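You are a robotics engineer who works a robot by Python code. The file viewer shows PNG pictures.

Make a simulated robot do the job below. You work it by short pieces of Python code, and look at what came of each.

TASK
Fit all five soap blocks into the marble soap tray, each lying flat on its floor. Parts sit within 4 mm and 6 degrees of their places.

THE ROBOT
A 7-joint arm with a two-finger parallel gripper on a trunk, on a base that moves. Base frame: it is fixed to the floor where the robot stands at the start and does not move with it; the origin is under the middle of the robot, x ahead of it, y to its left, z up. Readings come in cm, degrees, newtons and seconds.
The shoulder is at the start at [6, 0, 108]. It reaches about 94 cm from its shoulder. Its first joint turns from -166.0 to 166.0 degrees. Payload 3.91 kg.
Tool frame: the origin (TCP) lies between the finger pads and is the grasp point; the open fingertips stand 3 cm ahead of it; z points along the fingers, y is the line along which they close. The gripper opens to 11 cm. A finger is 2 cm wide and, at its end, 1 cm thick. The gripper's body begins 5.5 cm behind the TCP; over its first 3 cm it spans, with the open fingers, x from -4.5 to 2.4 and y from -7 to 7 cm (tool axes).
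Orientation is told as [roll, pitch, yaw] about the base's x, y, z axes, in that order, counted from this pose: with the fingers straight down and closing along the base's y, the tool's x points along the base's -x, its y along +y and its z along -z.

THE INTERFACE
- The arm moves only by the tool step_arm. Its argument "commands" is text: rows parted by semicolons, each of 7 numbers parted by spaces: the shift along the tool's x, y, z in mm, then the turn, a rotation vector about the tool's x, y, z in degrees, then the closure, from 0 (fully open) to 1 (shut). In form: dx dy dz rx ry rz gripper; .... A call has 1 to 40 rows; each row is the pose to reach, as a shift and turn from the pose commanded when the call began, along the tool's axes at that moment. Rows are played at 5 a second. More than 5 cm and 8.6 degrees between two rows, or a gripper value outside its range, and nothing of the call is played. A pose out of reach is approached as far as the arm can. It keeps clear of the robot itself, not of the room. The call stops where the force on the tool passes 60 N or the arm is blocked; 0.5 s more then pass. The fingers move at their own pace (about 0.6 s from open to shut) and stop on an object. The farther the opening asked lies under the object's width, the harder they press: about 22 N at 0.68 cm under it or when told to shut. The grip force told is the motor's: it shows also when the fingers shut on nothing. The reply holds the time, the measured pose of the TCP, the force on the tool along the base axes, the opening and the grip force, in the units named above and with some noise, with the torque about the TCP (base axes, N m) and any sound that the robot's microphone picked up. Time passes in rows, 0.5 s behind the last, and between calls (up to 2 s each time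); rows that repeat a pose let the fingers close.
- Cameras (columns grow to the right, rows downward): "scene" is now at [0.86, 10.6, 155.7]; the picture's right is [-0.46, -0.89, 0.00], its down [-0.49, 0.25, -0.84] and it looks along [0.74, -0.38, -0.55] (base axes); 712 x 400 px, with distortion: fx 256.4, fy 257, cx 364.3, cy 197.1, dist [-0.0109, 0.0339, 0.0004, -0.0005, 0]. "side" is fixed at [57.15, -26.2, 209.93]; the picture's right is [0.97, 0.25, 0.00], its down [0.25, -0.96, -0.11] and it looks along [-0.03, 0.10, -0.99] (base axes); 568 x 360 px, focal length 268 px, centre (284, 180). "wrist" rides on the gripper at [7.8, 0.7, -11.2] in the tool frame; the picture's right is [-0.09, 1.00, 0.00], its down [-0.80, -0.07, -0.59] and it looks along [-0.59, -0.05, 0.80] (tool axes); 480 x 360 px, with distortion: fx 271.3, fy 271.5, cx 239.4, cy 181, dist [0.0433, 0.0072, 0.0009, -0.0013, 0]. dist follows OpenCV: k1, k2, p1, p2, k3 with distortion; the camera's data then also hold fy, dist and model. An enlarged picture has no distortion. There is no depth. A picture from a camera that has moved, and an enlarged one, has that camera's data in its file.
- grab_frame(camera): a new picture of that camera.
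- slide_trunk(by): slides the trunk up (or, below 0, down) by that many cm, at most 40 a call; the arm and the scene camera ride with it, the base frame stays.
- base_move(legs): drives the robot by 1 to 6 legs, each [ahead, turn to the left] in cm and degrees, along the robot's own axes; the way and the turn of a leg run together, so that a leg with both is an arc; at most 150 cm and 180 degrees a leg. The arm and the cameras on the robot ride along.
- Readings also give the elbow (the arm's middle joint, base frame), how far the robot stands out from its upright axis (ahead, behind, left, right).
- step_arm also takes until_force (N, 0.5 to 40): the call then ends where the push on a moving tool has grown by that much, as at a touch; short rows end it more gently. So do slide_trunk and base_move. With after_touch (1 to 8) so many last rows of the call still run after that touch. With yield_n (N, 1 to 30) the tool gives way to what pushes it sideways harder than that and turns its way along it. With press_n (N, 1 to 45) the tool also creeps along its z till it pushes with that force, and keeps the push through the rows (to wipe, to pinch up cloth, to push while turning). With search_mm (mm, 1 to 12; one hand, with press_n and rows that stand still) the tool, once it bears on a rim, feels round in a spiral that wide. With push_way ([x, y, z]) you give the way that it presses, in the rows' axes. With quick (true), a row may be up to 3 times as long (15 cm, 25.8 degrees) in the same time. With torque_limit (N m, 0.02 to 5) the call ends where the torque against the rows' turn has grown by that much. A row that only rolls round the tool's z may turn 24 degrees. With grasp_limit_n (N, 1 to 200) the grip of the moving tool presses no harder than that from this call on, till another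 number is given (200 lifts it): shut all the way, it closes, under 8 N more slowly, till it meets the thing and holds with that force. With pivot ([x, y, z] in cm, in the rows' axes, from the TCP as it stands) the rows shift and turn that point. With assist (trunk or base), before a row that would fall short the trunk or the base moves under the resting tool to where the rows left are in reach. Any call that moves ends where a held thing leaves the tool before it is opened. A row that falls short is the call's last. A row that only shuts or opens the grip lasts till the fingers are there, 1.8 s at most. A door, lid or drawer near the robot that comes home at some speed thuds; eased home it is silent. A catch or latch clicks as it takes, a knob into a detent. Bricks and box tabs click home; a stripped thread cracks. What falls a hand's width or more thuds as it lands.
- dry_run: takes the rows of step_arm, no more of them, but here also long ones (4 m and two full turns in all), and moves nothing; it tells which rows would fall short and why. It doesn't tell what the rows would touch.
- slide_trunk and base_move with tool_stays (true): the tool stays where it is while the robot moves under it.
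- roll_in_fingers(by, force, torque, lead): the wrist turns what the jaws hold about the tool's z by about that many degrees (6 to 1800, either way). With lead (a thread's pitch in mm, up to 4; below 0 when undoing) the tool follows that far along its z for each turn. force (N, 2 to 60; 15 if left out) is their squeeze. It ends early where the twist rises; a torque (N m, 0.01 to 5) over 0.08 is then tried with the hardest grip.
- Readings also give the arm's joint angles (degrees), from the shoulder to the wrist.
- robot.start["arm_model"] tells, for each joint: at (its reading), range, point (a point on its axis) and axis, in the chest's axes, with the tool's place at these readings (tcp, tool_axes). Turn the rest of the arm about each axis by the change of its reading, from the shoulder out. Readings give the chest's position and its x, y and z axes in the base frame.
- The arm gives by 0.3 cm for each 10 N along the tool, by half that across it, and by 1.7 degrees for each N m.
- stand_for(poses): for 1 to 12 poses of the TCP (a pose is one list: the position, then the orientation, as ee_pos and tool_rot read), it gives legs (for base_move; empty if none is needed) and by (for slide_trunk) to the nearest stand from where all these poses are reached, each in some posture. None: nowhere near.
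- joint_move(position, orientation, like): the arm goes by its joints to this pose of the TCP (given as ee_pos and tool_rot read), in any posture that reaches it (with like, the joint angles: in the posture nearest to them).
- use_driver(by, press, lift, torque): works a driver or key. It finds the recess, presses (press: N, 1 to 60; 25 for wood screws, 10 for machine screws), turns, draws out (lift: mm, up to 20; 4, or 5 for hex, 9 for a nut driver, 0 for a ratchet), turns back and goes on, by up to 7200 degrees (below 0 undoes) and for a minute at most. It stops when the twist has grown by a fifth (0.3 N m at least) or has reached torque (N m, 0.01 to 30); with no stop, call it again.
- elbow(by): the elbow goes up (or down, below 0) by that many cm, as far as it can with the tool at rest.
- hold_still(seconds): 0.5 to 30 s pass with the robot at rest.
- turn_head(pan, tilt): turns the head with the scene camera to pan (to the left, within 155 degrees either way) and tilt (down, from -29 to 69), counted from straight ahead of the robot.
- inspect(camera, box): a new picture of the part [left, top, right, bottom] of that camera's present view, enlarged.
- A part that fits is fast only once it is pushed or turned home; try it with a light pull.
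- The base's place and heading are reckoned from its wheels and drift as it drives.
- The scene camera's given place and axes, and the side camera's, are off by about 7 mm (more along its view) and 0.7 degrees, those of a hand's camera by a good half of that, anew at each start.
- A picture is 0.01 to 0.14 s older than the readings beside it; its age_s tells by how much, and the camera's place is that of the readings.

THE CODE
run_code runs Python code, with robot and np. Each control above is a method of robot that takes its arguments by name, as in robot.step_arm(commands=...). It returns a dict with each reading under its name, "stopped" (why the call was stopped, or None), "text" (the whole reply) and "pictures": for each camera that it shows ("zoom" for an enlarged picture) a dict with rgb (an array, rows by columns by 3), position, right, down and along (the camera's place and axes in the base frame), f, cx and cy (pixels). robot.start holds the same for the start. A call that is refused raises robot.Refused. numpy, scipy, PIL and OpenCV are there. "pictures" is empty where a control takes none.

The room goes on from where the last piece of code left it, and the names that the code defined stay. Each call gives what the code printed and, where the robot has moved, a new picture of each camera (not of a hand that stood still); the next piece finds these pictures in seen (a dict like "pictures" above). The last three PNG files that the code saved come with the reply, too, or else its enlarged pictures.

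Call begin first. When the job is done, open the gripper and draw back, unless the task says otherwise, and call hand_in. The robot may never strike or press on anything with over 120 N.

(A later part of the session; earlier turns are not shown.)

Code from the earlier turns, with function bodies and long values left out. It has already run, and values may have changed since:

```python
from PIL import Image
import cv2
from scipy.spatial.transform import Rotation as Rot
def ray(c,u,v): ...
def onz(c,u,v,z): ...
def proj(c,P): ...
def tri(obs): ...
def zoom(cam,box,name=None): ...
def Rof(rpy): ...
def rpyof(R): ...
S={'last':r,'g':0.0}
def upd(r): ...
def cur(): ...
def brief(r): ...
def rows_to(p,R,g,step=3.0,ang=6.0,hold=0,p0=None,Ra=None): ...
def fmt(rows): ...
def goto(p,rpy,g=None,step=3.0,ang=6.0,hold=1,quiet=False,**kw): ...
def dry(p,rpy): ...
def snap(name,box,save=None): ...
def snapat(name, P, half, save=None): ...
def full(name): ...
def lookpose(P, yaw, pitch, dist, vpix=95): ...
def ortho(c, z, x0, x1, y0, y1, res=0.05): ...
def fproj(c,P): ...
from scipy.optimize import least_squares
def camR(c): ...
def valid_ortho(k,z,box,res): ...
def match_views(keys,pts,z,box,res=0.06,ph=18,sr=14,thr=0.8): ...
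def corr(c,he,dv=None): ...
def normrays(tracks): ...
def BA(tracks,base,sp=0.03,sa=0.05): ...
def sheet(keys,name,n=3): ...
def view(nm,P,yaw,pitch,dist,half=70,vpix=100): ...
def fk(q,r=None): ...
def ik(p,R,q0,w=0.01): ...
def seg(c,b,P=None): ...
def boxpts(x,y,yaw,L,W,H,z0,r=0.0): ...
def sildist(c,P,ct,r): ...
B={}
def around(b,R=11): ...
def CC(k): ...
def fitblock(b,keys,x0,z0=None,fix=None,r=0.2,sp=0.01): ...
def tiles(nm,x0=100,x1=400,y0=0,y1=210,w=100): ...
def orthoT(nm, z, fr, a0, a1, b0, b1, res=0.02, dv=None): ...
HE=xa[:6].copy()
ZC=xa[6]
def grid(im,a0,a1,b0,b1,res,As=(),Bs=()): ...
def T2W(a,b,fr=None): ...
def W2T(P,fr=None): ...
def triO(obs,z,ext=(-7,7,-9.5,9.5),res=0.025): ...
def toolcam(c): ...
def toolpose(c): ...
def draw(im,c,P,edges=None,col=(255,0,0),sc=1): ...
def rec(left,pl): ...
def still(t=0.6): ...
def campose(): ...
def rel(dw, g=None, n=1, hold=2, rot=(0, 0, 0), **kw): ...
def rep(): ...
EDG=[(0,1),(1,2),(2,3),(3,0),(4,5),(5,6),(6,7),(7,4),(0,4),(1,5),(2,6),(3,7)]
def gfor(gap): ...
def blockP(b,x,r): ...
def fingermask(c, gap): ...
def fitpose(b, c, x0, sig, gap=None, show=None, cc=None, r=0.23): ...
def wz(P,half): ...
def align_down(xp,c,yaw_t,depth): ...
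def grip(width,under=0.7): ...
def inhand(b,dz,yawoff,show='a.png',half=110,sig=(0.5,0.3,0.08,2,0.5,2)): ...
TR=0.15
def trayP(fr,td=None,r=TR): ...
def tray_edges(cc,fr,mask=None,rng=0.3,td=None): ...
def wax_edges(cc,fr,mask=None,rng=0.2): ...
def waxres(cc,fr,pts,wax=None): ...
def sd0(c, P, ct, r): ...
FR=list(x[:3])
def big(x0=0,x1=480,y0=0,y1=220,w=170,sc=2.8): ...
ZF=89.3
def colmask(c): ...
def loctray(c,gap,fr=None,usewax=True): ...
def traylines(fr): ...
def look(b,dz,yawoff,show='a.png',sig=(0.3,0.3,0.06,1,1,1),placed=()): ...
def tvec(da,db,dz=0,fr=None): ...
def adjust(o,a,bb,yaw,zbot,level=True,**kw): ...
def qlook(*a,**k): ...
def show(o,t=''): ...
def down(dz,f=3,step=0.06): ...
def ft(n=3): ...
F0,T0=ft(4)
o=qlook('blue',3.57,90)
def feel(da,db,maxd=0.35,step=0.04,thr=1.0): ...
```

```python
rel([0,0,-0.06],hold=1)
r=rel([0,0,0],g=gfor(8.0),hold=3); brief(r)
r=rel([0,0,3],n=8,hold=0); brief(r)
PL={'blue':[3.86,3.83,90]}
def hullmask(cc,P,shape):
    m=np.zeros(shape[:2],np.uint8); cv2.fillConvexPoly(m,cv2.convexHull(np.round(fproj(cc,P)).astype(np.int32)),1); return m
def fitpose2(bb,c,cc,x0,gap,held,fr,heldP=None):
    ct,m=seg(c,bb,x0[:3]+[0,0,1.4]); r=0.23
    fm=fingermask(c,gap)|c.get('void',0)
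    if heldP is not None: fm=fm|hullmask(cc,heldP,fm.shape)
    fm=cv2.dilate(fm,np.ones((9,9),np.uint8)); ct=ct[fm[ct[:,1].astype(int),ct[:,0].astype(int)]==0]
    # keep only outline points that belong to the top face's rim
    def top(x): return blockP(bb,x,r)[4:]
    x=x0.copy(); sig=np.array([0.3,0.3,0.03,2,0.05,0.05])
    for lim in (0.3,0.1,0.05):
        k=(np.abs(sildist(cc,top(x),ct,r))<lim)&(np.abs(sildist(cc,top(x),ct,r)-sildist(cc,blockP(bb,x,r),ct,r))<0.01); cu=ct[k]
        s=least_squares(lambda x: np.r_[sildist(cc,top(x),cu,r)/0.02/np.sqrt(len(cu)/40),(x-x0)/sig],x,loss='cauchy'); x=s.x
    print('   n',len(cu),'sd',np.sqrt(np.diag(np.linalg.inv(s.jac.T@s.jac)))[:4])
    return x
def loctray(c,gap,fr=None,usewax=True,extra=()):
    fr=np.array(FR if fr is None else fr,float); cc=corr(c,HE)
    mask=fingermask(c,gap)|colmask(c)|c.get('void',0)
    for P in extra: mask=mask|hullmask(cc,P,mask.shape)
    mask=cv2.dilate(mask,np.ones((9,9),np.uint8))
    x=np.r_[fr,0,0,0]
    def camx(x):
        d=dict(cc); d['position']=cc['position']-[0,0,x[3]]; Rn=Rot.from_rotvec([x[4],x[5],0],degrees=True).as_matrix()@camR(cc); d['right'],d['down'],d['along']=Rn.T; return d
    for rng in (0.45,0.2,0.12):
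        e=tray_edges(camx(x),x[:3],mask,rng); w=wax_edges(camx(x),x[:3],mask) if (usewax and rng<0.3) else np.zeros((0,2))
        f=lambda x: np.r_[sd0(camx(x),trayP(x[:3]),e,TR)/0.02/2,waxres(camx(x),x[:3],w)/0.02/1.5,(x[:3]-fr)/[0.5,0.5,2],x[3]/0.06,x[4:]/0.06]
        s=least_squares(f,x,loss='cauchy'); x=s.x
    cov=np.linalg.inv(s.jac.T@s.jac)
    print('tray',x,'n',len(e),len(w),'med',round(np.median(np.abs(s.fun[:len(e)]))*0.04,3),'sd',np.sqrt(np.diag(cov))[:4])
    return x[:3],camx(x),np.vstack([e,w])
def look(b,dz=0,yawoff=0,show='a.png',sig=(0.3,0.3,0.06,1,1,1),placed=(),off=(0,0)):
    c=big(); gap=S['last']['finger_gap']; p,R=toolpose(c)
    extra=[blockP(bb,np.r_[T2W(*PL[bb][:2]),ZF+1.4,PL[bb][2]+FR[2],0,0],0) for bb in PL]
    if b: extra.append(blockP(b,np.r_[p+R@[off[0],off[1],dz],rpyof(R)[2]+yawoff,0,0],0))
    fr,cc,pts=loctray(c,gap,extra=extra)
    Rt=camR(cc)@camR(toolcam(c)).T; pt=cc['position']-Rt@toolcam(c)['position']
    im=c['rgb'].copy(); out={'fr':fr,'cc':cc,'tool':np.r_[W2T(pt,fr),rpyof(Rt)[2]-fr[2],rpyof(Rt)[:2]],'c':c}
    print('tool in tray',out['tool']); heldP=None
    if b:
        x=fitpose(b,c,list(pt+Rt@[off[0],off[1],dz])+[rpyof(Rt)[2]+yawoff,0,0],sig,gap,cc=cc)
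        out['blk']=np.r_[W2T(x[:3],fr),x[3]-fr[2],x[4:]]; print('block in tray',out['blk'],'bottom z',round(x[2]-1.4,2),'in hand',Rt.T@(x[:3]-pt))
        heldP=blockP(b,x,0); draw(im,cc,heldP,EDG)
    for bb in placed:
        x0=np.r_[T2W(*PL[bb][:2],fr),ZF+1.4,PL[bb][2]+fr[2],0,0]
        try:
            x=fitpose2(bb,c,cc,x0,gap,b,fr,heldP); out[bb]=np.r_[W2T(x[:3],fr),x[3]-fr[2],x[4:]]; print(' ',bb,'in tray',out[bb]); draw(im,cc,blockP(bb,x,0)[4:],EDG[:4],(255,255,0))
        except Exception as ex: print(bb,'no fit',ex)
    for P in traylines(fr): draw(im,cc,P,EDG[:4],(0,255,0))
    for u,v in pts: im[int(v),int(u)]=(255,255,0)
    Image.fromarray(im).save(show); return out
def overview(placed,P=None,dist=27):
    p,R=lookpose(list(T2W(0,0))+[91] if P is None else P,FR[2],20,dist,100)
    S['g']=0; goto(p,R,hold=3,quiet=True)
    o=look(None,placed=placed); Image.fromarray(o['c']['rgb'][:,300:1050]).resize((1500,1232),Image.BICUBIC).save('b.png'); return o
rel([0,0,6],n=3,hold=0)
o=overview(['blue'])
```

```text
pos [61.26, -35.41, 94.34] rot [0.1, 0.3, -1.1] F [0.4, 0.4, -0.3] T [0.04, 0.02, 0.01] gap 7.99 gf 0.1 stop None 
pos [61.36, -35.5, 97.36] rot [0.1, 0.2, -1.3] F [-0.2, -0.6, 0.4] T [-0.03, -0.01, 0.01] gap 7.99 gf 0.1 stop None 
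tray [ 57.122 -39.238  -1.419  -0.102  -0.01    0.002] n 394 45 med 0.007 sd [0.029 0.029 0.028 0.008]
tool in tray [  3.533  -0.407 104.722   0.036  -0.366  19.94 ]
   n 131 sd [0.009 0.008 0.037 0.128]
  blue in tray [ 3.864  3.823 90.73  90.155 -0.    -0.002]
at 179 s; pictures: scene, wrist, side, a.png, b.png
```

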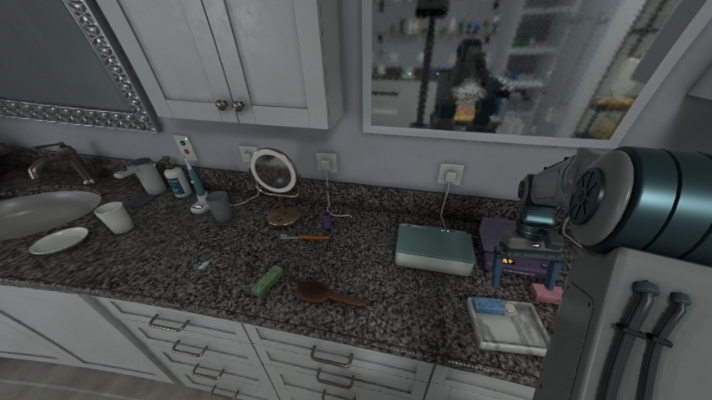

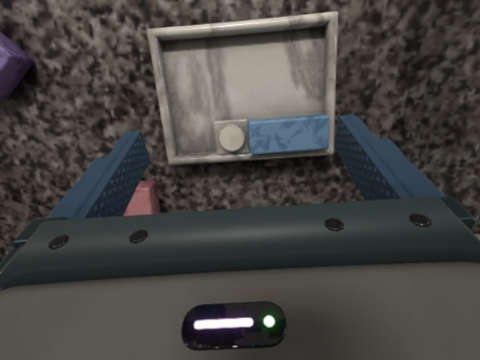

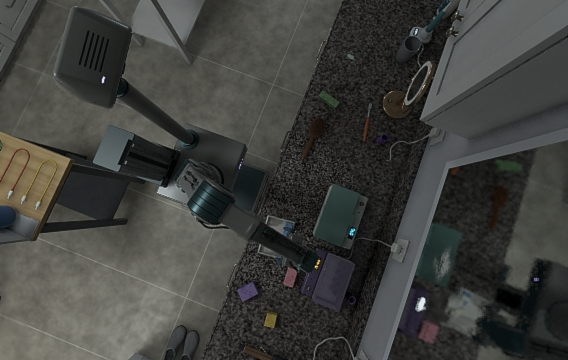

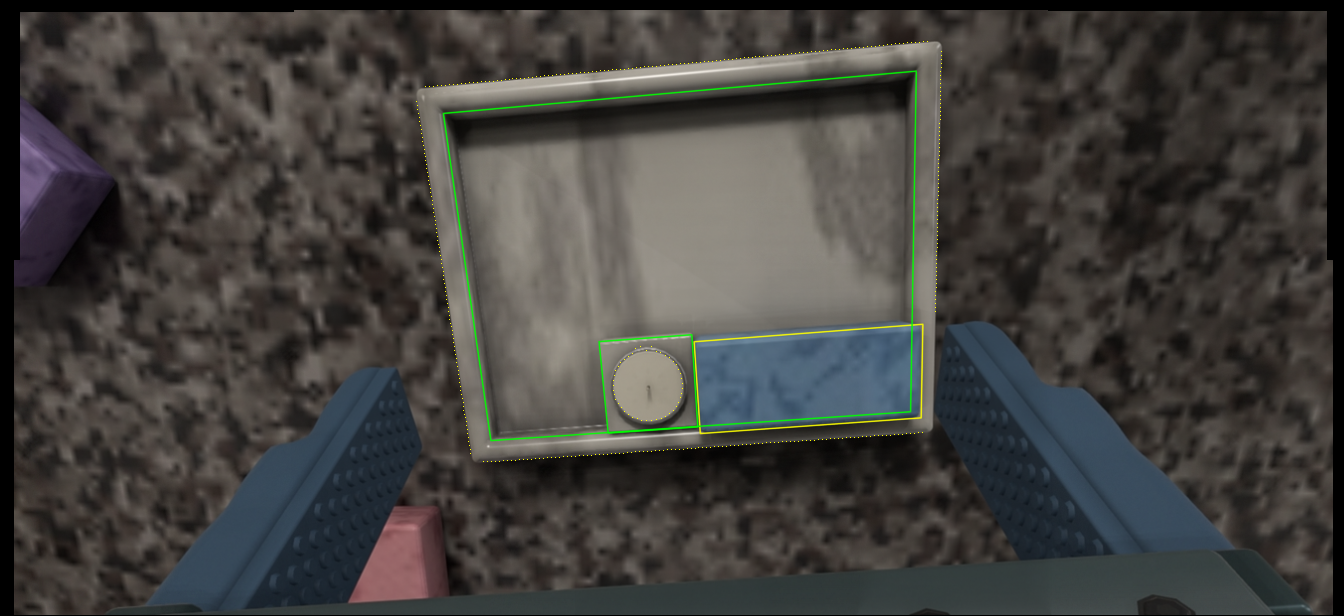

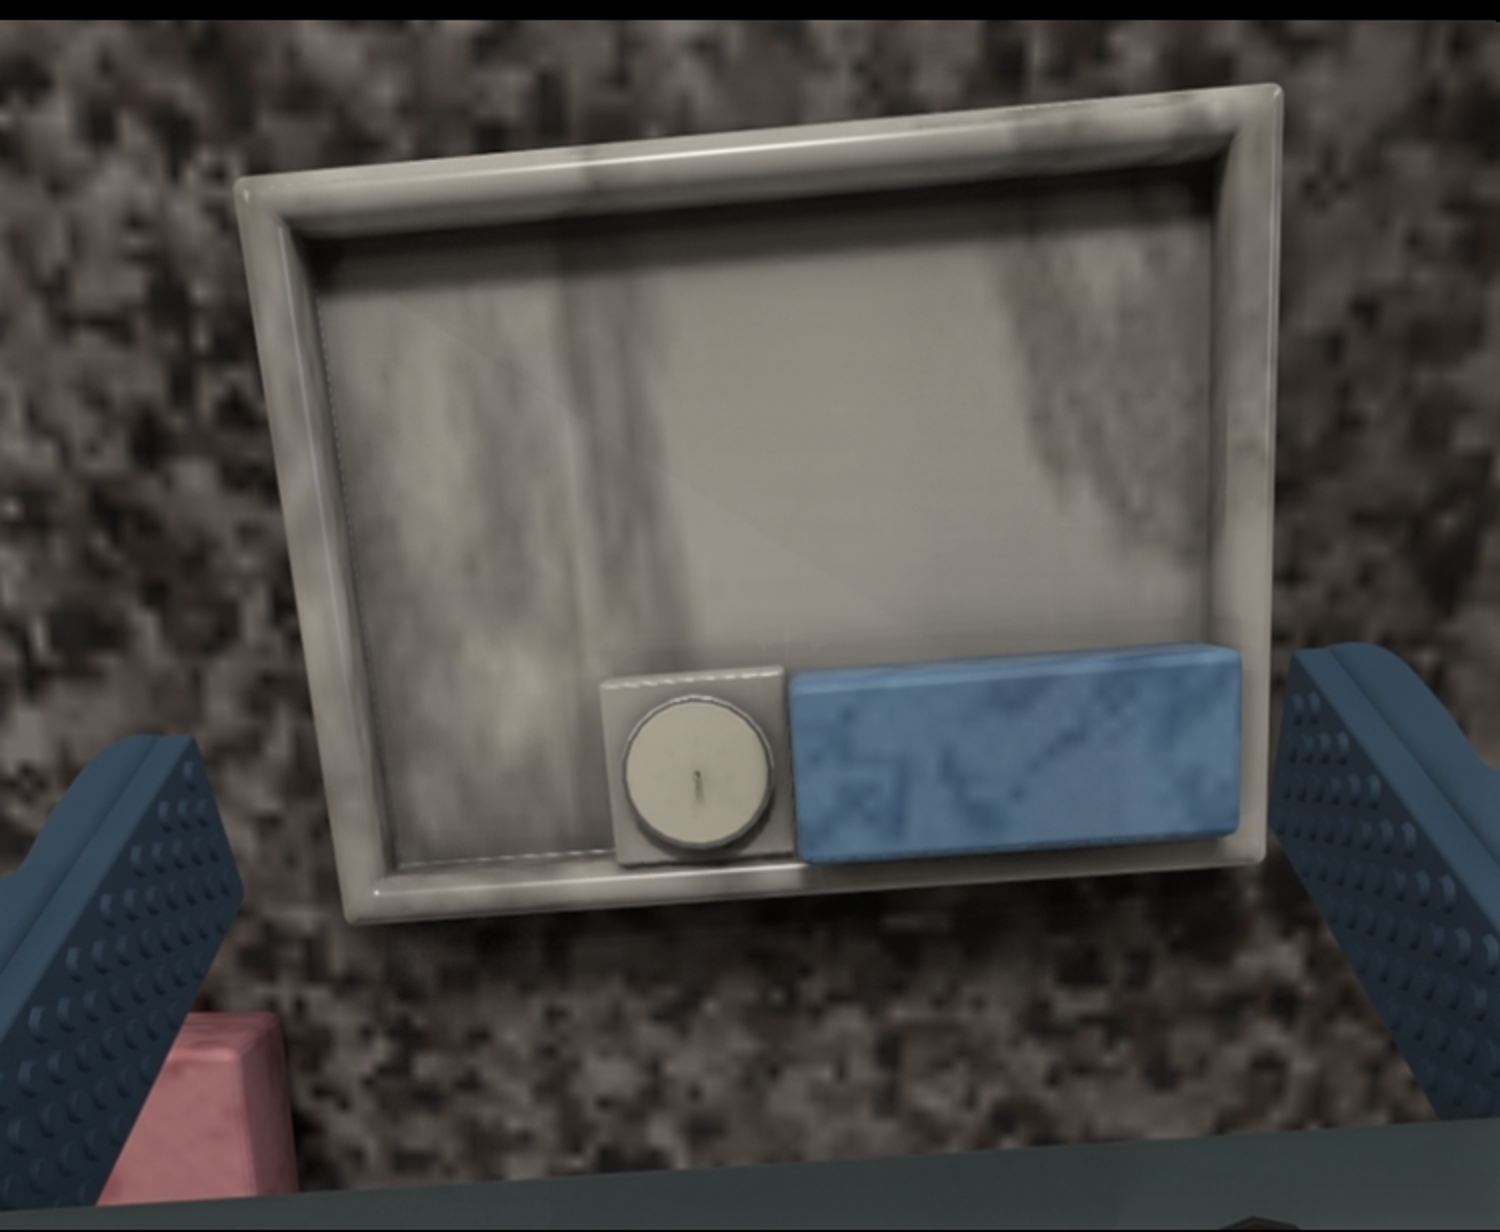

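```python
PL['blue']=[3.864,3.823,90.15]
def hover(b,yawoff,gap,z=96.5):
    x,y,yaw=B[b][:3]; ty=(yaw-yawoff+180)%360-180
    p,_=cur(); 
    if p[2]<103: goto([p[0],p[1],104],cur()[1],quiet=True,hold=0)
    rows=rows_to([x,y,104],Rof([0,0,ty]),0,4.5,8); t=robot.dry_run(commands=fmt(rows))['text']; assert 'every row' in t,t
    goto([x,y,104],[0,0,ty],g=gfor(gap),step=3.5,ang=7,quiet=True)
    goto([x,y,z],[0,0,ty],step=2,hold=3,until_force=5)
    return measure(b)
def measure(b,half=120):
    x,y,yaw=B[b][:3]
    c=wz([x,y,ZC+1.4],half); xp=fitpose(b,c,[x,y,ZC+1.4,yaw,0,0],[1,1,0.06,5,0.15,0.15],S['last']['finger_gap'],'a.png')
    p,R=toolpose(c); print('tool',p,rpyof(R),'block in tool',R.T@(xp[:3]-p),'yaw off',round(xp[3]-rpyof(R)[2],2),S['last']['joint angles']); return xp,c
xp,c=hover('pink',0,5.9)
```

```text
pos [67.16, -54.04, 96.52] rot [0.0, 0.2, 85.1] F [-0.7, 0.2, 0.1] T [-0.02, -0.01, 0.04] gap 5.95 gf 0.1 stop None 
fit pink [ 67.1  -54.12  89.38  85.33  -0.01   0.03] n 228 / 228 rms 0.017 mean 0.0
tool [ 66.928 -54.079  96.445] [ 0.053  0.112 85.196] block in tool [ 0.012 -0.182  7.061] yaw off 0.13 [38.6, 38.4, 15.1, 90.7, -12.0, 52.5, -110.3]
at 186 s; pictures: scene, wrist, side, a.png
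```

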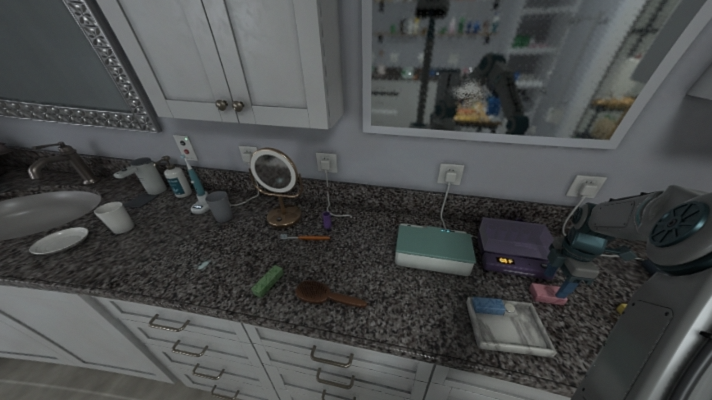

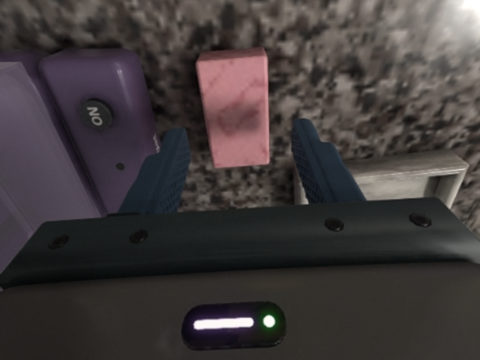

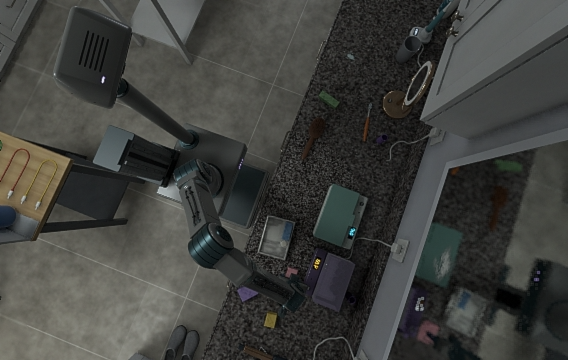

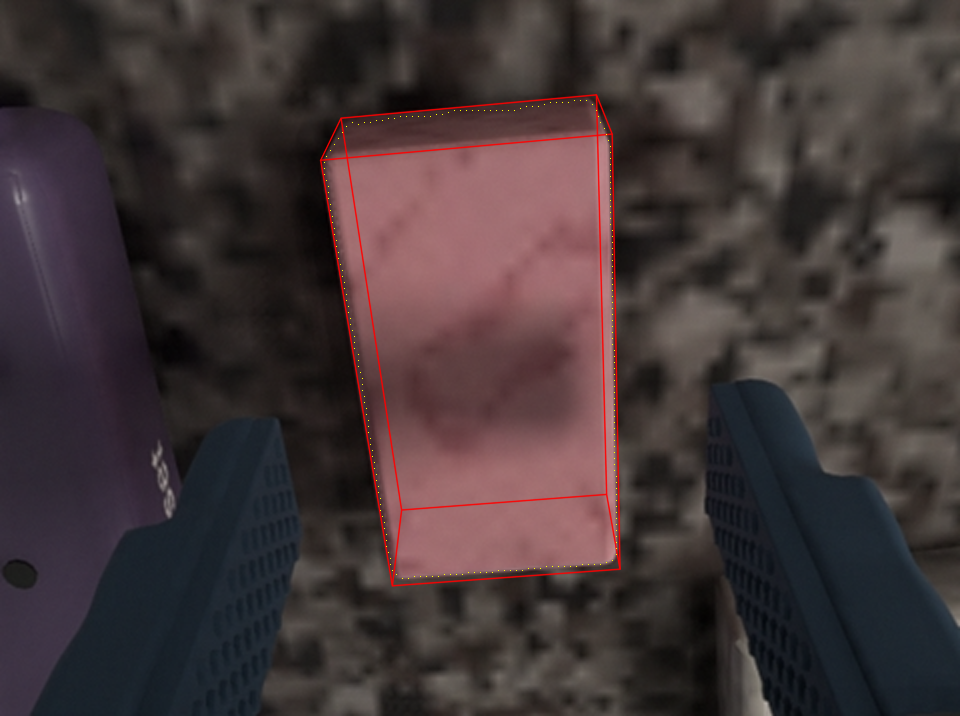

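```python
def pick(b,xp,c,yawoff,depth,width,xoff=0.0):
    p,R=toolpose(c); Rt=Rof([0,0,xp[3]-yawoff]); tgt=xp[:3]+[0,0,4.4-depth]+Rt[:,0]*xoff
    rv=Rot.from_matrix(Rt@R.T).as_rotvec(degrees=True); d=tgt-p
    rel([d[0],d[1],0],rot=rv,n=1,hold=0)
    r=rel([0,0,d[2]],n=int(np.ceil(abs(d[2])/0.4)),hold=2,until_force=4); brief(r)
    if r['stopped']: return None
    xp,c=measure(b); p,R=toolpose(c); d=xp[:3]+[0,0,4.4-depth]+Rt[:,0]*xoff-p
    print('left',d)
    if np.linalg.norm(d)>0.06: rel(d,hold=1)
    grip(width); r=rel([0,0,3],n=6); brief(r); return r
r=pick('pink',xp,c,0,1.0,4.26,0.3)
Hh=inhand('pink',3.4,0,half=125,sig=(0.5,0.5,0.08,2,1,1))
```

```text
pos [67.31, -54.52, 92.75] rot [0.0, 0.2, 85.1] F [0.3, 0.9, -0.6] T [-0.02, 0.01, -0.02] gap 5.95 gf 0.0 stop None 
fit pink [ 67.24 -54.13  89.44  85.4   -0.    -0.01] n 209 / 213 rms 0.026 mean -0.004
tool [ 67.195 -54.378  92.949] [ 0.034  0.151 85.168] block in tool [-0.256 -0.03   3.506] yaw off 0.23 [38.2, 41.9, 14.4, 91.1, -12.9, 48.6, -109.8]
left [ 0.024 -0.055 -0.107]
pos [67.39, -54.52, 92.7] rot [0.0, 0.2, 85.1] F [-0.3, -0.2, -0.4] T [0.0, 0.0, -0.03] gap 4.21 gf 21.3 stop None 
pos [67.36, -54.39, 95.69] rot [0.0, 0.2, 85.1] F [-0.3, -0.3, -1.0] T [0.0, 0.0, -0.02] gap 4.21 gf 21.8 stop None 
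fit pink [ 67.2  -54.06  92.48  85.35  -0.34   0.17] n 123 / 152 rms 0.009 mean 0.001
in hand [-0.312 -0.017  3.29 ] yaw off 0.07 tilt [-0.342  0.173]
at 194 s; pictures: scene, wrist, side, a.png
```

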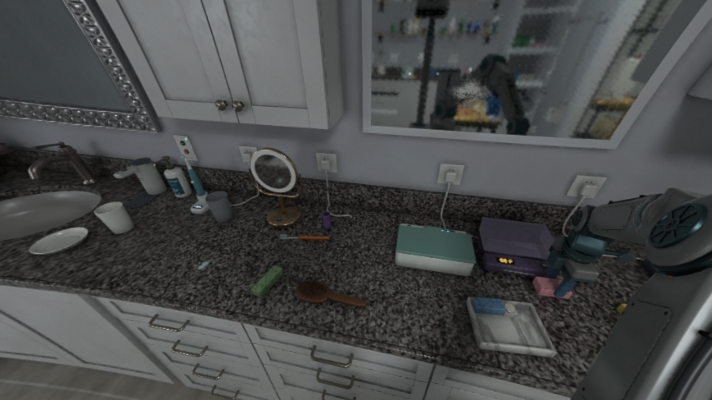

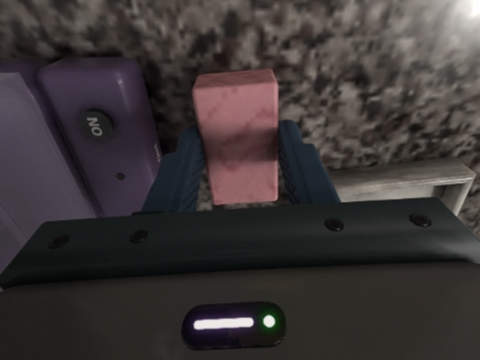

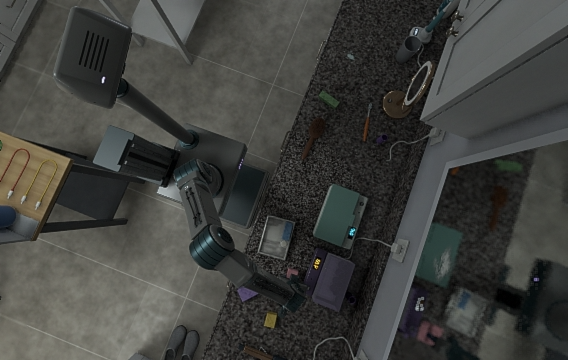

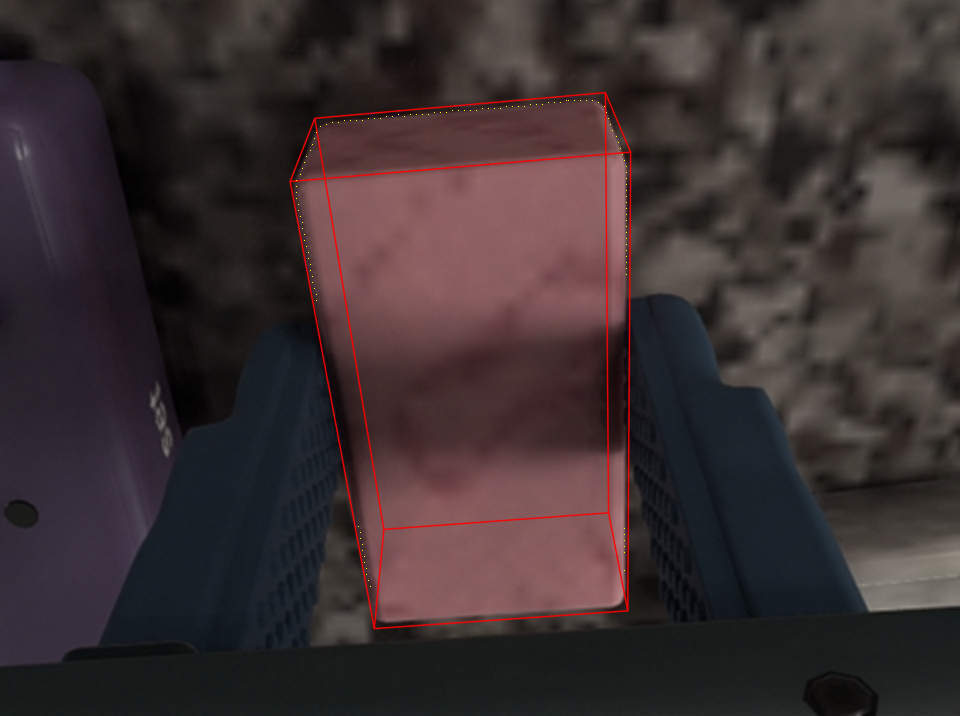

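```python
p,_=cur(); goto([p[0]-2,p[1],101],[0,0,85],quiet=True,hold=0)
goto(list(T2W(1.53-0.3,-5.48))+[101],[0,0,FR[2]],ang=6,quiet=True,hold=0)
goto(list(T2W(1.53-0.3,-5.48))+[97],[0,0,FR[2]],step=1.5,hold=3)
kw=dict(off=(-0.3,0))
o=look('pink',3.3,0,**kw)
adjust(o,1.53,-5.49,0,91.3)
o=look('pink',3.3,0,**kw)
```

```text
pos [58.43, -44.6, 97.05] rot [0.2, 0.0, -1.2] F [0.1, -0.9, -1.4] T [0.03, 0.0, 0.03] gap 4.21 gf 21.7 stop None 
tray [ 57.182 -39.216  -1.292  -0.146   0.004   0.006] n 121 0 med 0.003 sd [0.501 0.026 0.149 0.016]
tool in tray [ 1.282 -5.44  97.128  0.173  0.128  0.05 ]
fit pink [ 58.65 -44.72  93.85  -1.07  -0.05  -0.08] n 188 / 188 rms 0.006 mean 0.0
block in tray [ 1.588 -5.473 93.853  0.222 -0.05  -0.084] bottom z 92.45 in hand [-0.309 -0.042  3.275]
pos [58.41, -44.48, 95.77] rot [0.2, 0.0, -1.6] F [-0.1, 0.6, -1.0] T [-0.01, 0.01, -0.01] gap 4.21 gf 21.7 stop None 
tray [ 57.165 -39.107  -1.426  -0.06    0.005   0.01 ] n 129 0 med 0.004 sd [0.506 0.025 0.122 0.016]
tool in tray [ 1.346 -5.319 95.916 -0.224  0.217  0.022]
fit pink [ 58.69 -44.5   92.64  -1.62   0.12  -0.19] n 188 / 188 rms 0.006 mean 0.0
block in tray [ 1.657 -5.349 92.643 -0.19   0.115 -0.188] bottom z 91.24 in hand [-0.312 -0.041  3.273]
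at 202 s; pictures: scene, wrist, side, a.png
```

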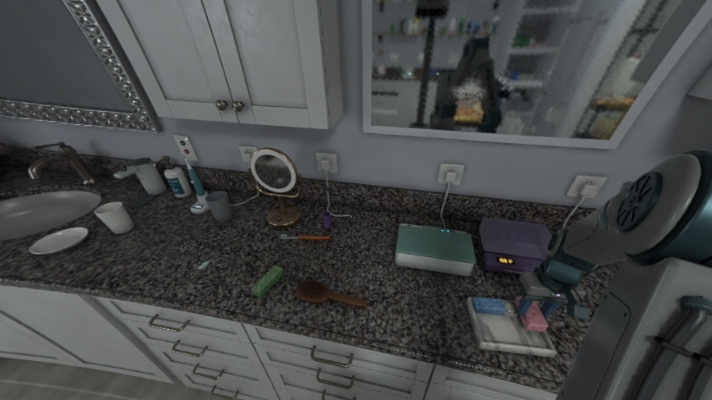

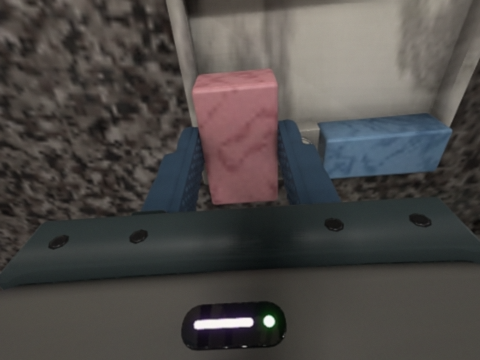

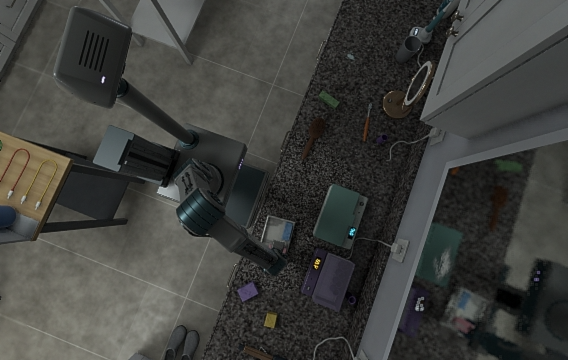

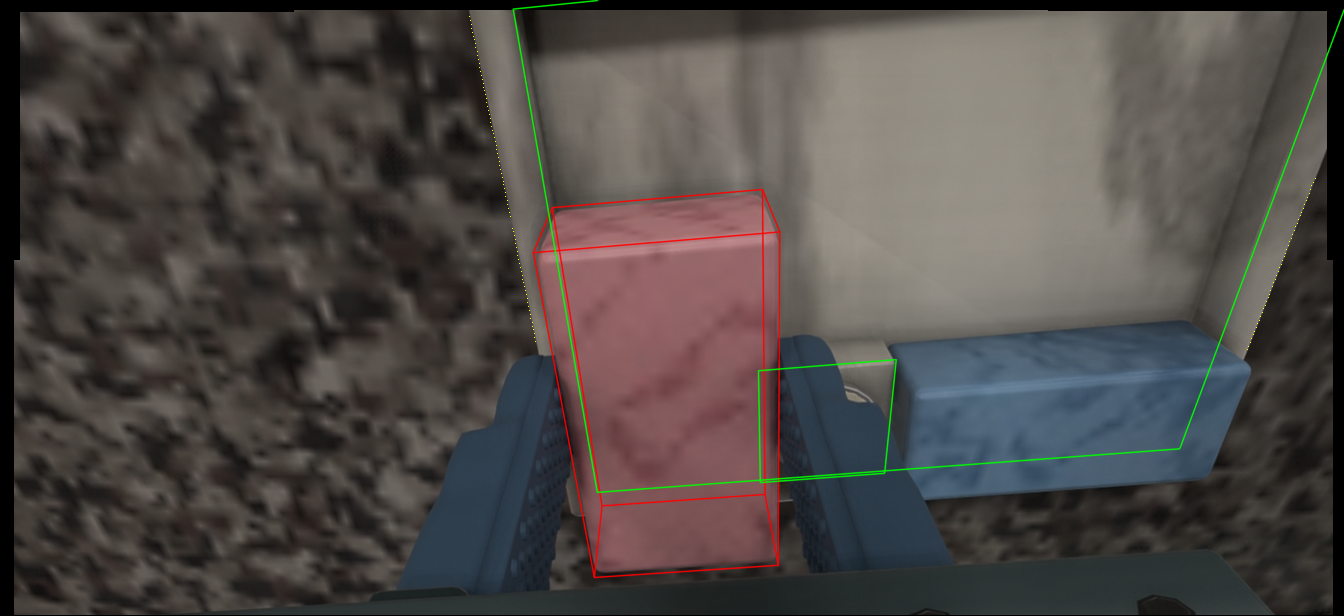

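```python
def plP(bb,fr,r): return blockP(bb,np.r_[T2W(*PL[bb][:2],fr),ZF+1.42,PL[bb][2]+fr[2],0,0],r)
def loctray(c,gap,fr=None,usewax=True,extra=(),heldP=None,marks=()):
    fr=np.array(FR if fr is None else fr,float); cc=corr(c,HE)
    base=fingermask(c,gap)|c.get('void',0)
    if heldP is not None: base=base|hullmask(cc,heldP,base.shape)
    mask=base|colmask(c)
    for P in extra: mask=mask|hullmask(cc,P,mask.shape)
    mask=cv2.dilate(mask,np.ones((9,9),np.uint8)); base=cv2.dilate(base,np.ones((13,13),np.uint8))
    cts={}
    for bb in marks:
        try:
            ct,_=seg(c,bb,plP(bb,fr,0)[4:].mean(0)); cts[bb]=ct[base[ct[:,1].astype(int),ct[:,0].astype(int)]==0]
        except Exception as ex: pass
    x=np.r_[fr,0,0,0]
    def camx(x):
        d=dict(cc); d['position']=cc['position']-[0,0,x[3]]; Rn=Rot.from_rotvec([x[4],x[5],0],degrees=True).as_matrix()@camR(cc); d['right'],d['down'],d['along']=Rn.T; return d
    for rng in (0.45,0.2,0.1):
        e=tray_edges(camx(x),x[:3],mask,rng); w=wax_edges(camx(x),x[:3],mask) if (usewax and rng<0.3) else np.zeros((0,2))
        cu={}
        for bb,ct in cts.items():
            if len(ct)<5: continue
            P=plP(bb,x[:3],0.23); d1=sildist(camx(x),P[4:],ct,0.23); d2=sildist(camx(x),P,ct,0.23)
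            k=(np.abs(d1)<rng*0.7)&(np.abs(d1-d2)<0.01)
            if k.sum()>4: cu[bb]=ct[k]
        f=lambda x: np.concatenate([sd0(camx(x),trayP(x[:3]),e,TR)/0.02/2,waxres(camx(x),x[:3],w)/0.02/1.5,(x[:3]-fr)/[0.2,0.2,1],[x[3]/0.06],x[4:]/0.06]+[sildist(camx(x),plP(bb,x[:3],0.23)[4:],cu[bb],0.23)/0.02/2.5 for bb in cu])
        s=least_squares(f,x,loss='cauchy'); x=s.x
    cov=np.linalg.inv(s.jac.T@s.jac)
    print('tray',x,'n',len(e),len(w),{k:len(v) for k,v in cu.items()},'sd',np.sqrt(np.diag(cov))[:4])
    return x[:3],camx(x),np.vstack([e,w]+list(cu.values()))
def look(b,dz=0,yawoff=0,show='a.png',sig=(0.3,0.3,0.06,1,1,1),placed=(),off=(0,0),marks=None):
    c=big(); gap=S['last']['finger_gap']; p,R=toolpose(c)
    extra=[plP(bb,FR,0) for bb in PL]; heldP=None
    if b: heldP=blockP(b,np.r_[p+R@[off[0],off[1],dz],rpyof(R)[2]+yawoff,0,0],0)
    fr,cc,pts=loctray(c,gap,extra=extra,heldP=heldP,marks=[k for k in PL if k not in placed] if marks is None else marks)
    Rt=camR(cc)@camR(toolcam(c)).T; pt=cc['position']-Rt@toolcam(c)['position']
    im=c['rgb'].copy(); out={'fr':fr,'cc':cc,'tool':np.r_[W2T(pt,fr),rpyof(Rt)[2]-fr[2],rpyof(Rt)[:2]],'c':c}
    print('tool in tray',out['tool']); heldP=None
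    if b:
        x=fitpose(b,c,list(pt+Rt@[off[0],off[1],dz])+[rpyof(Rt)[2]+yawoff,0,0],sig,gap,cc=cc)
        out['blk']=np.r_[W2T(x[:3],fr),x[3]-fr[2],x[4:]]; print('block in tray',out['blk'],'bottom z',round(x[2]-1.4,2),'in hand',Rt.T@(x[:3]-pt))
        heldP=blockP(b,x,0); draw(im,cc,heldP,EDG)
    for bb in placed:
        x0=np.r_[T2W(*PL[bb][:2],fr),ZF+1.42,PL[bb][2]+fr[2],0,0]
        try:
            x=fitpose2(bb,c,cc,x0,gap,b,fr,heldP); out[bb]=np.r_[W2T(x[:3],fr),x[3]-fr[2],x[4:]]; print(' ',bb,'in tray',out[bb]); draw(im,cc,blockP(bb,x,0)[4:],EDG[:4],(255,255,0))
        except Exception as ex: print(bb,'no fit',ex)
    for P in traylines(fr): draw(im,cc,P,EDG[:4],(0,255,0))
    for u,v in pts: im[int(v),int(u)]=(255,255,0)
    Image.fromarray(im).save(show); return out
o=look('pink',3.28,0,**kw)
def servo(b,dz,yawoff,a,bb,yaw,tol=(0.04,0.025,0.3),n=5,**kw):
    for i in range(n+1):
        o=qlook(b,dz,yawoff,**kw); k=o['blk']; print(' blk',k,'bottom',round(k[2]-1.4,2),'tilt',o['tool'][4:])
        e=np.array([a-k[0],bb-k[1],yaw-k[3]])
        if (np.abs(e)<tol).all() or i==n: return o
        rel(tvec(e[0],e[1]),rot=[0,0,e[2]*0.6 if abs(e[2])>tol[2] else 0],hold=2)
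o=servo('pink',3.28,0,1.53,-5.49,0,**kw)
```

```text
tray [ 57.175 -39.1    -1.346  -0.061   0.022   0.052] n 130 0 {'blue': 120} sd [0.052 0.024 0.1   0.024]
tool in tray [ 1.321 -5.326 95.911 -0.304  0.233  0.064]
fit pink [ 58.68 -44.49  92.64  -1.61   0.11  -0.21] n 186 / 186 rms 0.006 mean -0.0
block in tray [ 1.63  -5.355 92.637 -0.265  0.107 -0.214] bottom z 91.24 in hand [-0.312 -0.041  3.274]
 blk [ 1.626 -5.357 92.644 -0.266  0.049 -0.2  ] bottom 91.24 tilt [0.234 0.062]
 blk [ 1.536 -5.55  92.662 -0.341  0.001 -0.204] bottom 91.26 tilt [ 0.165 -0.021]
 blk [ 1.528 -5.58  92.685 -0.37   0.033 -0.237] bottom 91.28 tilt [ 0.163 -0.024]
 blk [ 1.55  -5.375 92.652  0.045 -0.165 -0.375] bottom 91.25 tilt [-0.006 -0.178]
 blk [ 1.496 -5.541 92.683 -0.128 -0.2   -0.325] bottom 91.28 tilt [-0.122 -0.202]
 blk [ 1.533 -5.438 92.61   0.023 -0.18  -0.294] bottom 91.21 tilt [-0.033 -0.138]
at 206 s; pictures: scene, wrist, side, a.png
```

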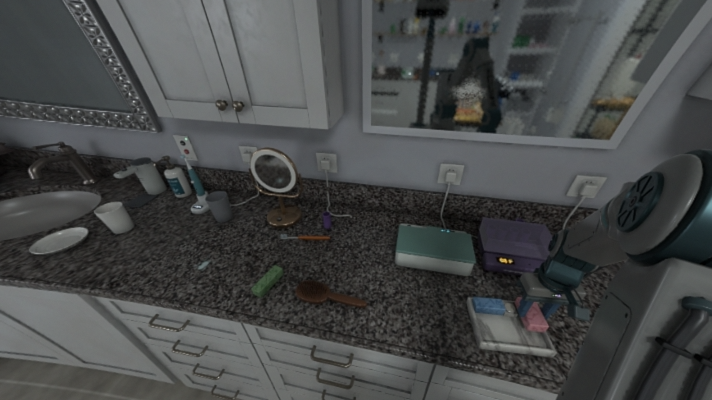

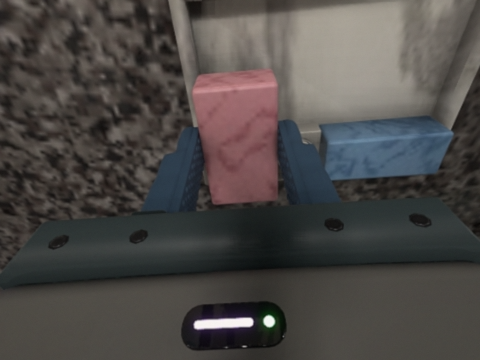

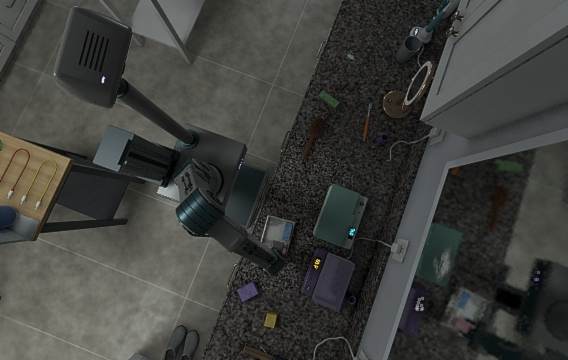

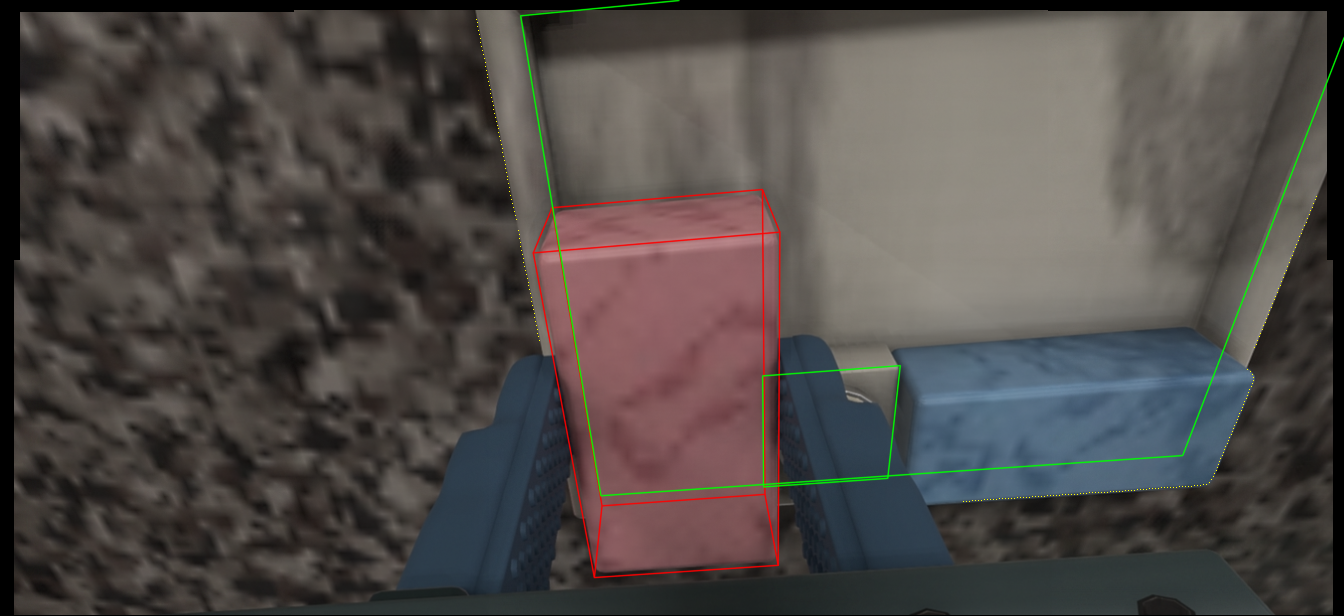

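```python
def servo(b,dz,yawoff,a,bb,yaw,tol=(0.06,0.035,0.3),n=6,gain=0.55,**kw):
    for i in range(n+1):
        o=qlook(b,dz,yawoff,**kw); k=o['blk']; print(' blk',k,'bottom',round(k[2]-1.4,2),'tilt',o['tool'][4:])
        e=np.array([a-k[0],bb-k[1],yaw-k[3]])
        if (np.abs(e)<tol).all() or i==n: return o
        gn=np.where(np.abs(e[:2])>0.15,0.85,gain)
        rel(tvec(e[0]*gn[0],e[1]*gn[1]),rot=[0,0,e[2]*0.6 if abs(e[2])>tol[2] else 0],hold=2)
rel(tvec(0,-0.02,-0.35),n=4,until_force=3)
o=servo('pink',3.28,0,1.53,-5.49,0,**kw)
r=down(0.7,3,0.05); o=qlook('pink',3.28,0,**kw); show(o)
```

```text
blk [ 1.477 -5.459 92.158  0.036 -0.16  -0.26 ] bottom 90.76 tilt [-0.055 -0.185]
pos [58.34, -44.61, 94.7] rot [-0.1, -0.1, -1.4] F [0.1, 0.0, -1.0] T [-0.03, 0.0, -0.01] gap 4.21 gf 21.9 stop None 
mean F [-0.25, -0.11, -0.73] T [0.02, 0.01, -0.01]
 blk [ 1.583 -5.47  91.543  0.101 -0.335 -0.385] tool [ 1.248 -5.422 94.811  0.056 -0.084 -0.276] fr [ 57.184 -39.186  -1.399]
at 211 s; pictures: scene, wrist, side, a.png
```

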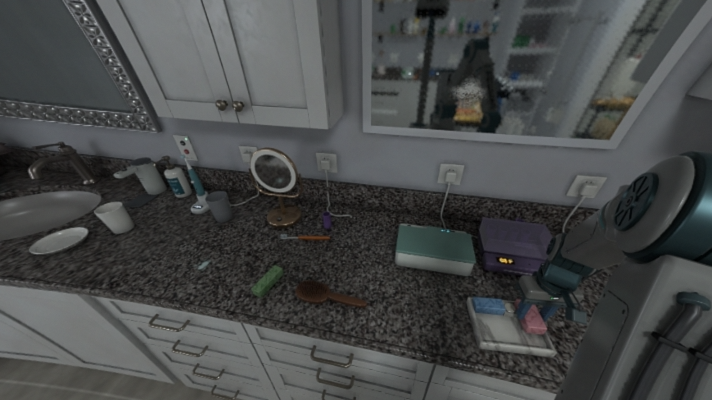

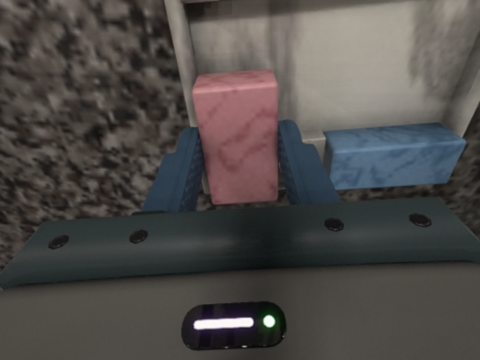

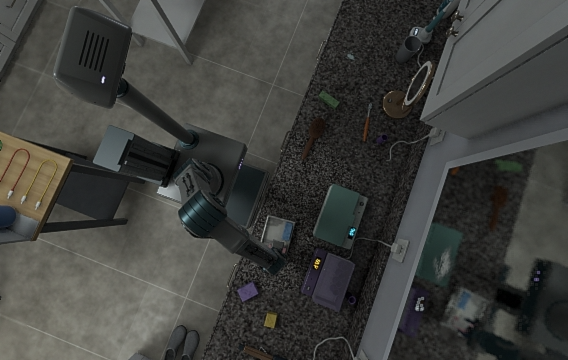

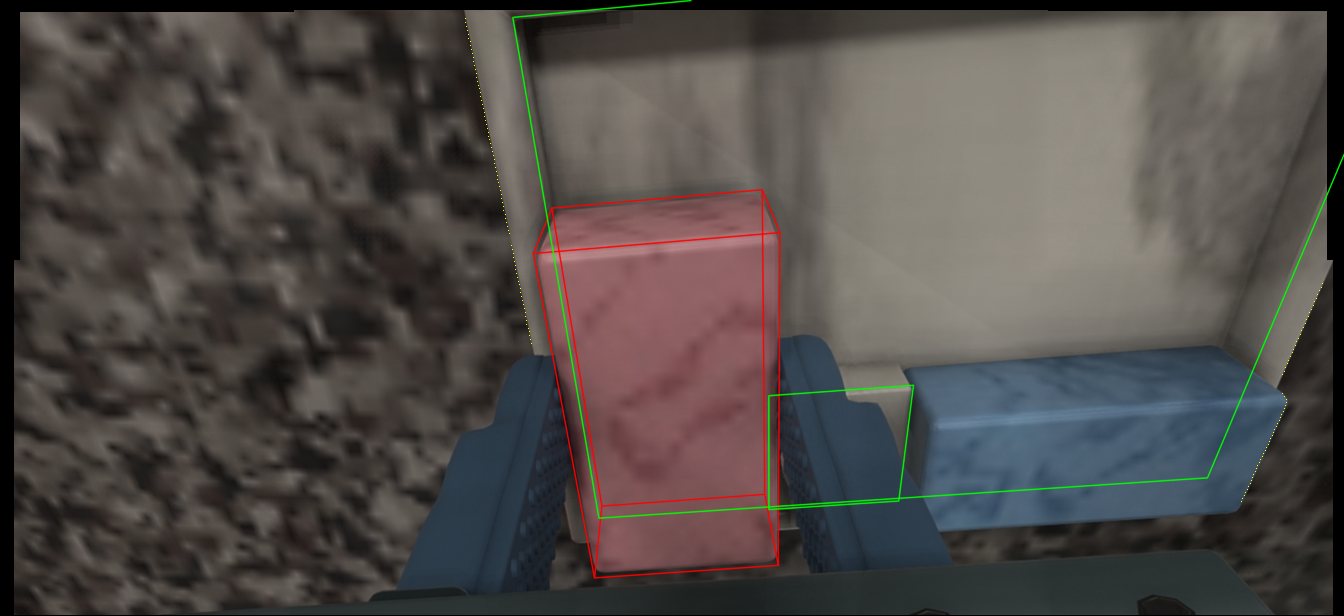

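```python
r=down(1.0,3,0.05); o=qlook('pink',3.28,0,**kw); show(o)
if r['stopped'] and o['blk'][2]<90.85:
    rel([0,0,0.08],hold=1)
    print(feel(1,0,thr=1.0)); o=qlook('pink',3.28,0,**kw); show(o)
    print(feel(0,-1,maxd=0.16,step=0.03,thr=1.0)); o=qlook('pink',3.28,0,**kw); show(o)
```

```text
pos [58.29, -44.69, 93.99] rot [0.0, -0.1, -1.4] F [0.6, -0.9, 0.2] T [0.03, -0.01, -0.02] gap 4.21 gf 21.9 stop stopped in row 19: the force on the tool changed by as much as was asked; the commanded pose now lies on the row's line, as far along as the tool got 
mean F [-0.07, 0.03, 0.12] T [0.03, 0.04, 0.01]
 blk [ 1.629 -5.519 90.718  0.191 -0.076 -0.318] tool [ 1.297 -5.478 93.979  0.125 -0.03  -0.13 ] fr [ 57.161 -39.142  -1.524]
  0.04 f=0.10 [-0.11 -0.27 -0.51]
  0.08 f=-0.00 [ 0.   -0.09 -0.05]
  0.12 f=-0.13 [ 0.11 -0.74  0.  ]
  0.16 f=0.04 [-0.06 -0.91 -0.25]
  0.20 f=2.66 [-2.66  0.07  0.36]
True
 blk [ 1.755 -5.444 90.736  0.123 -0.116 -0.301] tool [ 1.427 -5.403 94.     0.056 -0.042 -0.045] fr [ 57.125 -39.108  -1.461]
  0.03 f=0.93 [-0.545  0.94  -0.96 ]
  0.06 f=0.39 [ 1.435  0.35  -0.99 ]
  0.09 f=0.82 [ 1.525  0.78  -1.08 ]
  0.12 f=1.00 [ 1.695  0.96  -0.34 ]
True
 blk [ 1.751 -5.561 90.75   0.103 -0.158 -0.316] tool [ 1.416 -5.519 94.011  0.037 -0.032 -0.194] fr [ 57.077 -39.172  -1.446]
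at 227 s; pictures: scene, wrist, side, a.png
```

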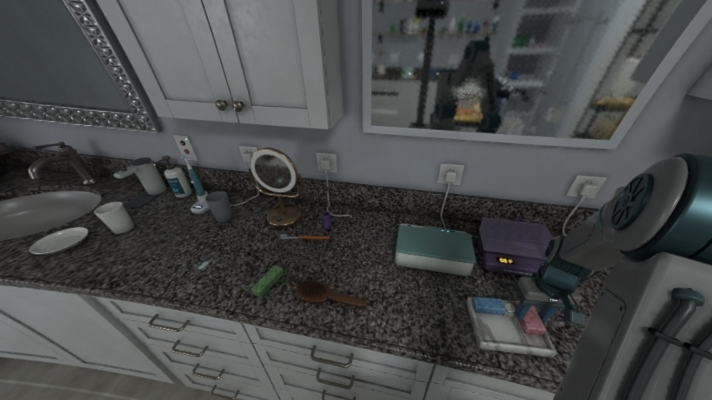

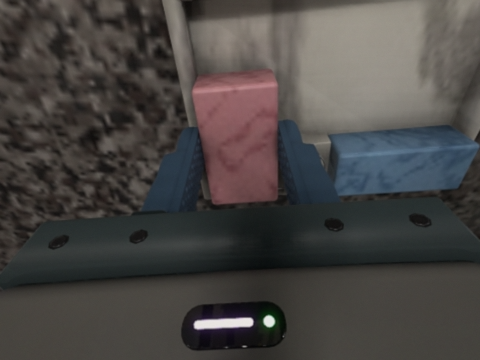

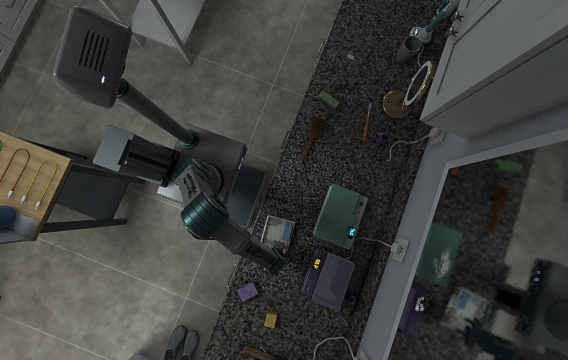

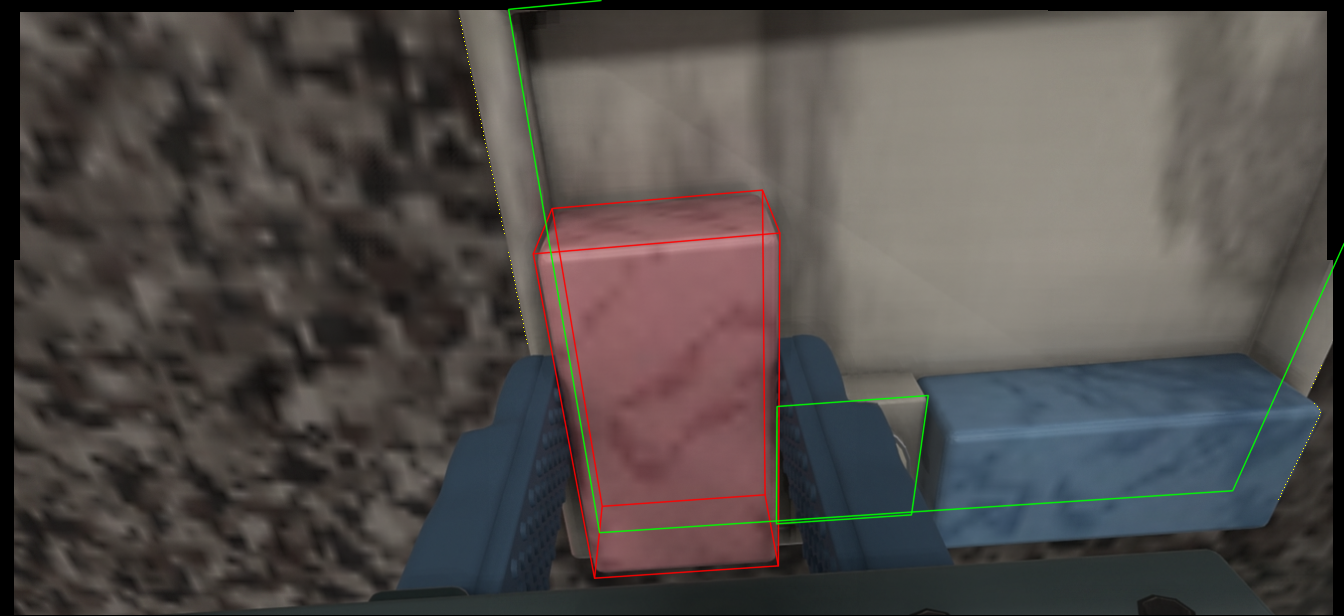

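```python
rel([0,0,-0.04],hold=1)
r=rel([0,0,0],g=gfor(4.7),hold=3); brief(r)
r=rel([0,0,3],n=8,hold=0); brief(r)
PL['pink']=[1.7,-5.54,0]
rel([0,0,6],n=3,hold=0)
o=overview(['blue','pink'])
```

```text
pos [58.46, -44.67, 93.96] rot [-0.1, -0.3, -0.9] F [0.2, 0.4, 0.1] T [-0.02, -0.01, -0.02] gap 4.72 gf 0.0 stop None 
pos [58.5, -44.76, 96.94] rot [-0.1, -0.3, -0.9] F [0.1, 0.1, 0.5] T [-0.01, 0.04, 0.0] gap 4.72 gf 0.1 stop None 
tray [ 57.191 -39.175  -1.478  -0.004  -0.01    0.008] n 393 39 {} sd [0.029 0.029 0.028 0.008]
tool in tray [  3.555  -0.388 104.837  -0.41   -0.273  20.032]
   n 130 sd [0.007 0.006 0.023 0.127]
  blue in tray [ 3.859  3.834 90.717 90.185 -0.001  0.   ]
   n 155 sd [0.005 0.01  0.031 0.12 ]
  pink in tray [ 1.63  -5.511 90.747  0.369  0.    -0.002]
at 234 s; pictures: scene, wrist, side, a.png, b.png
```

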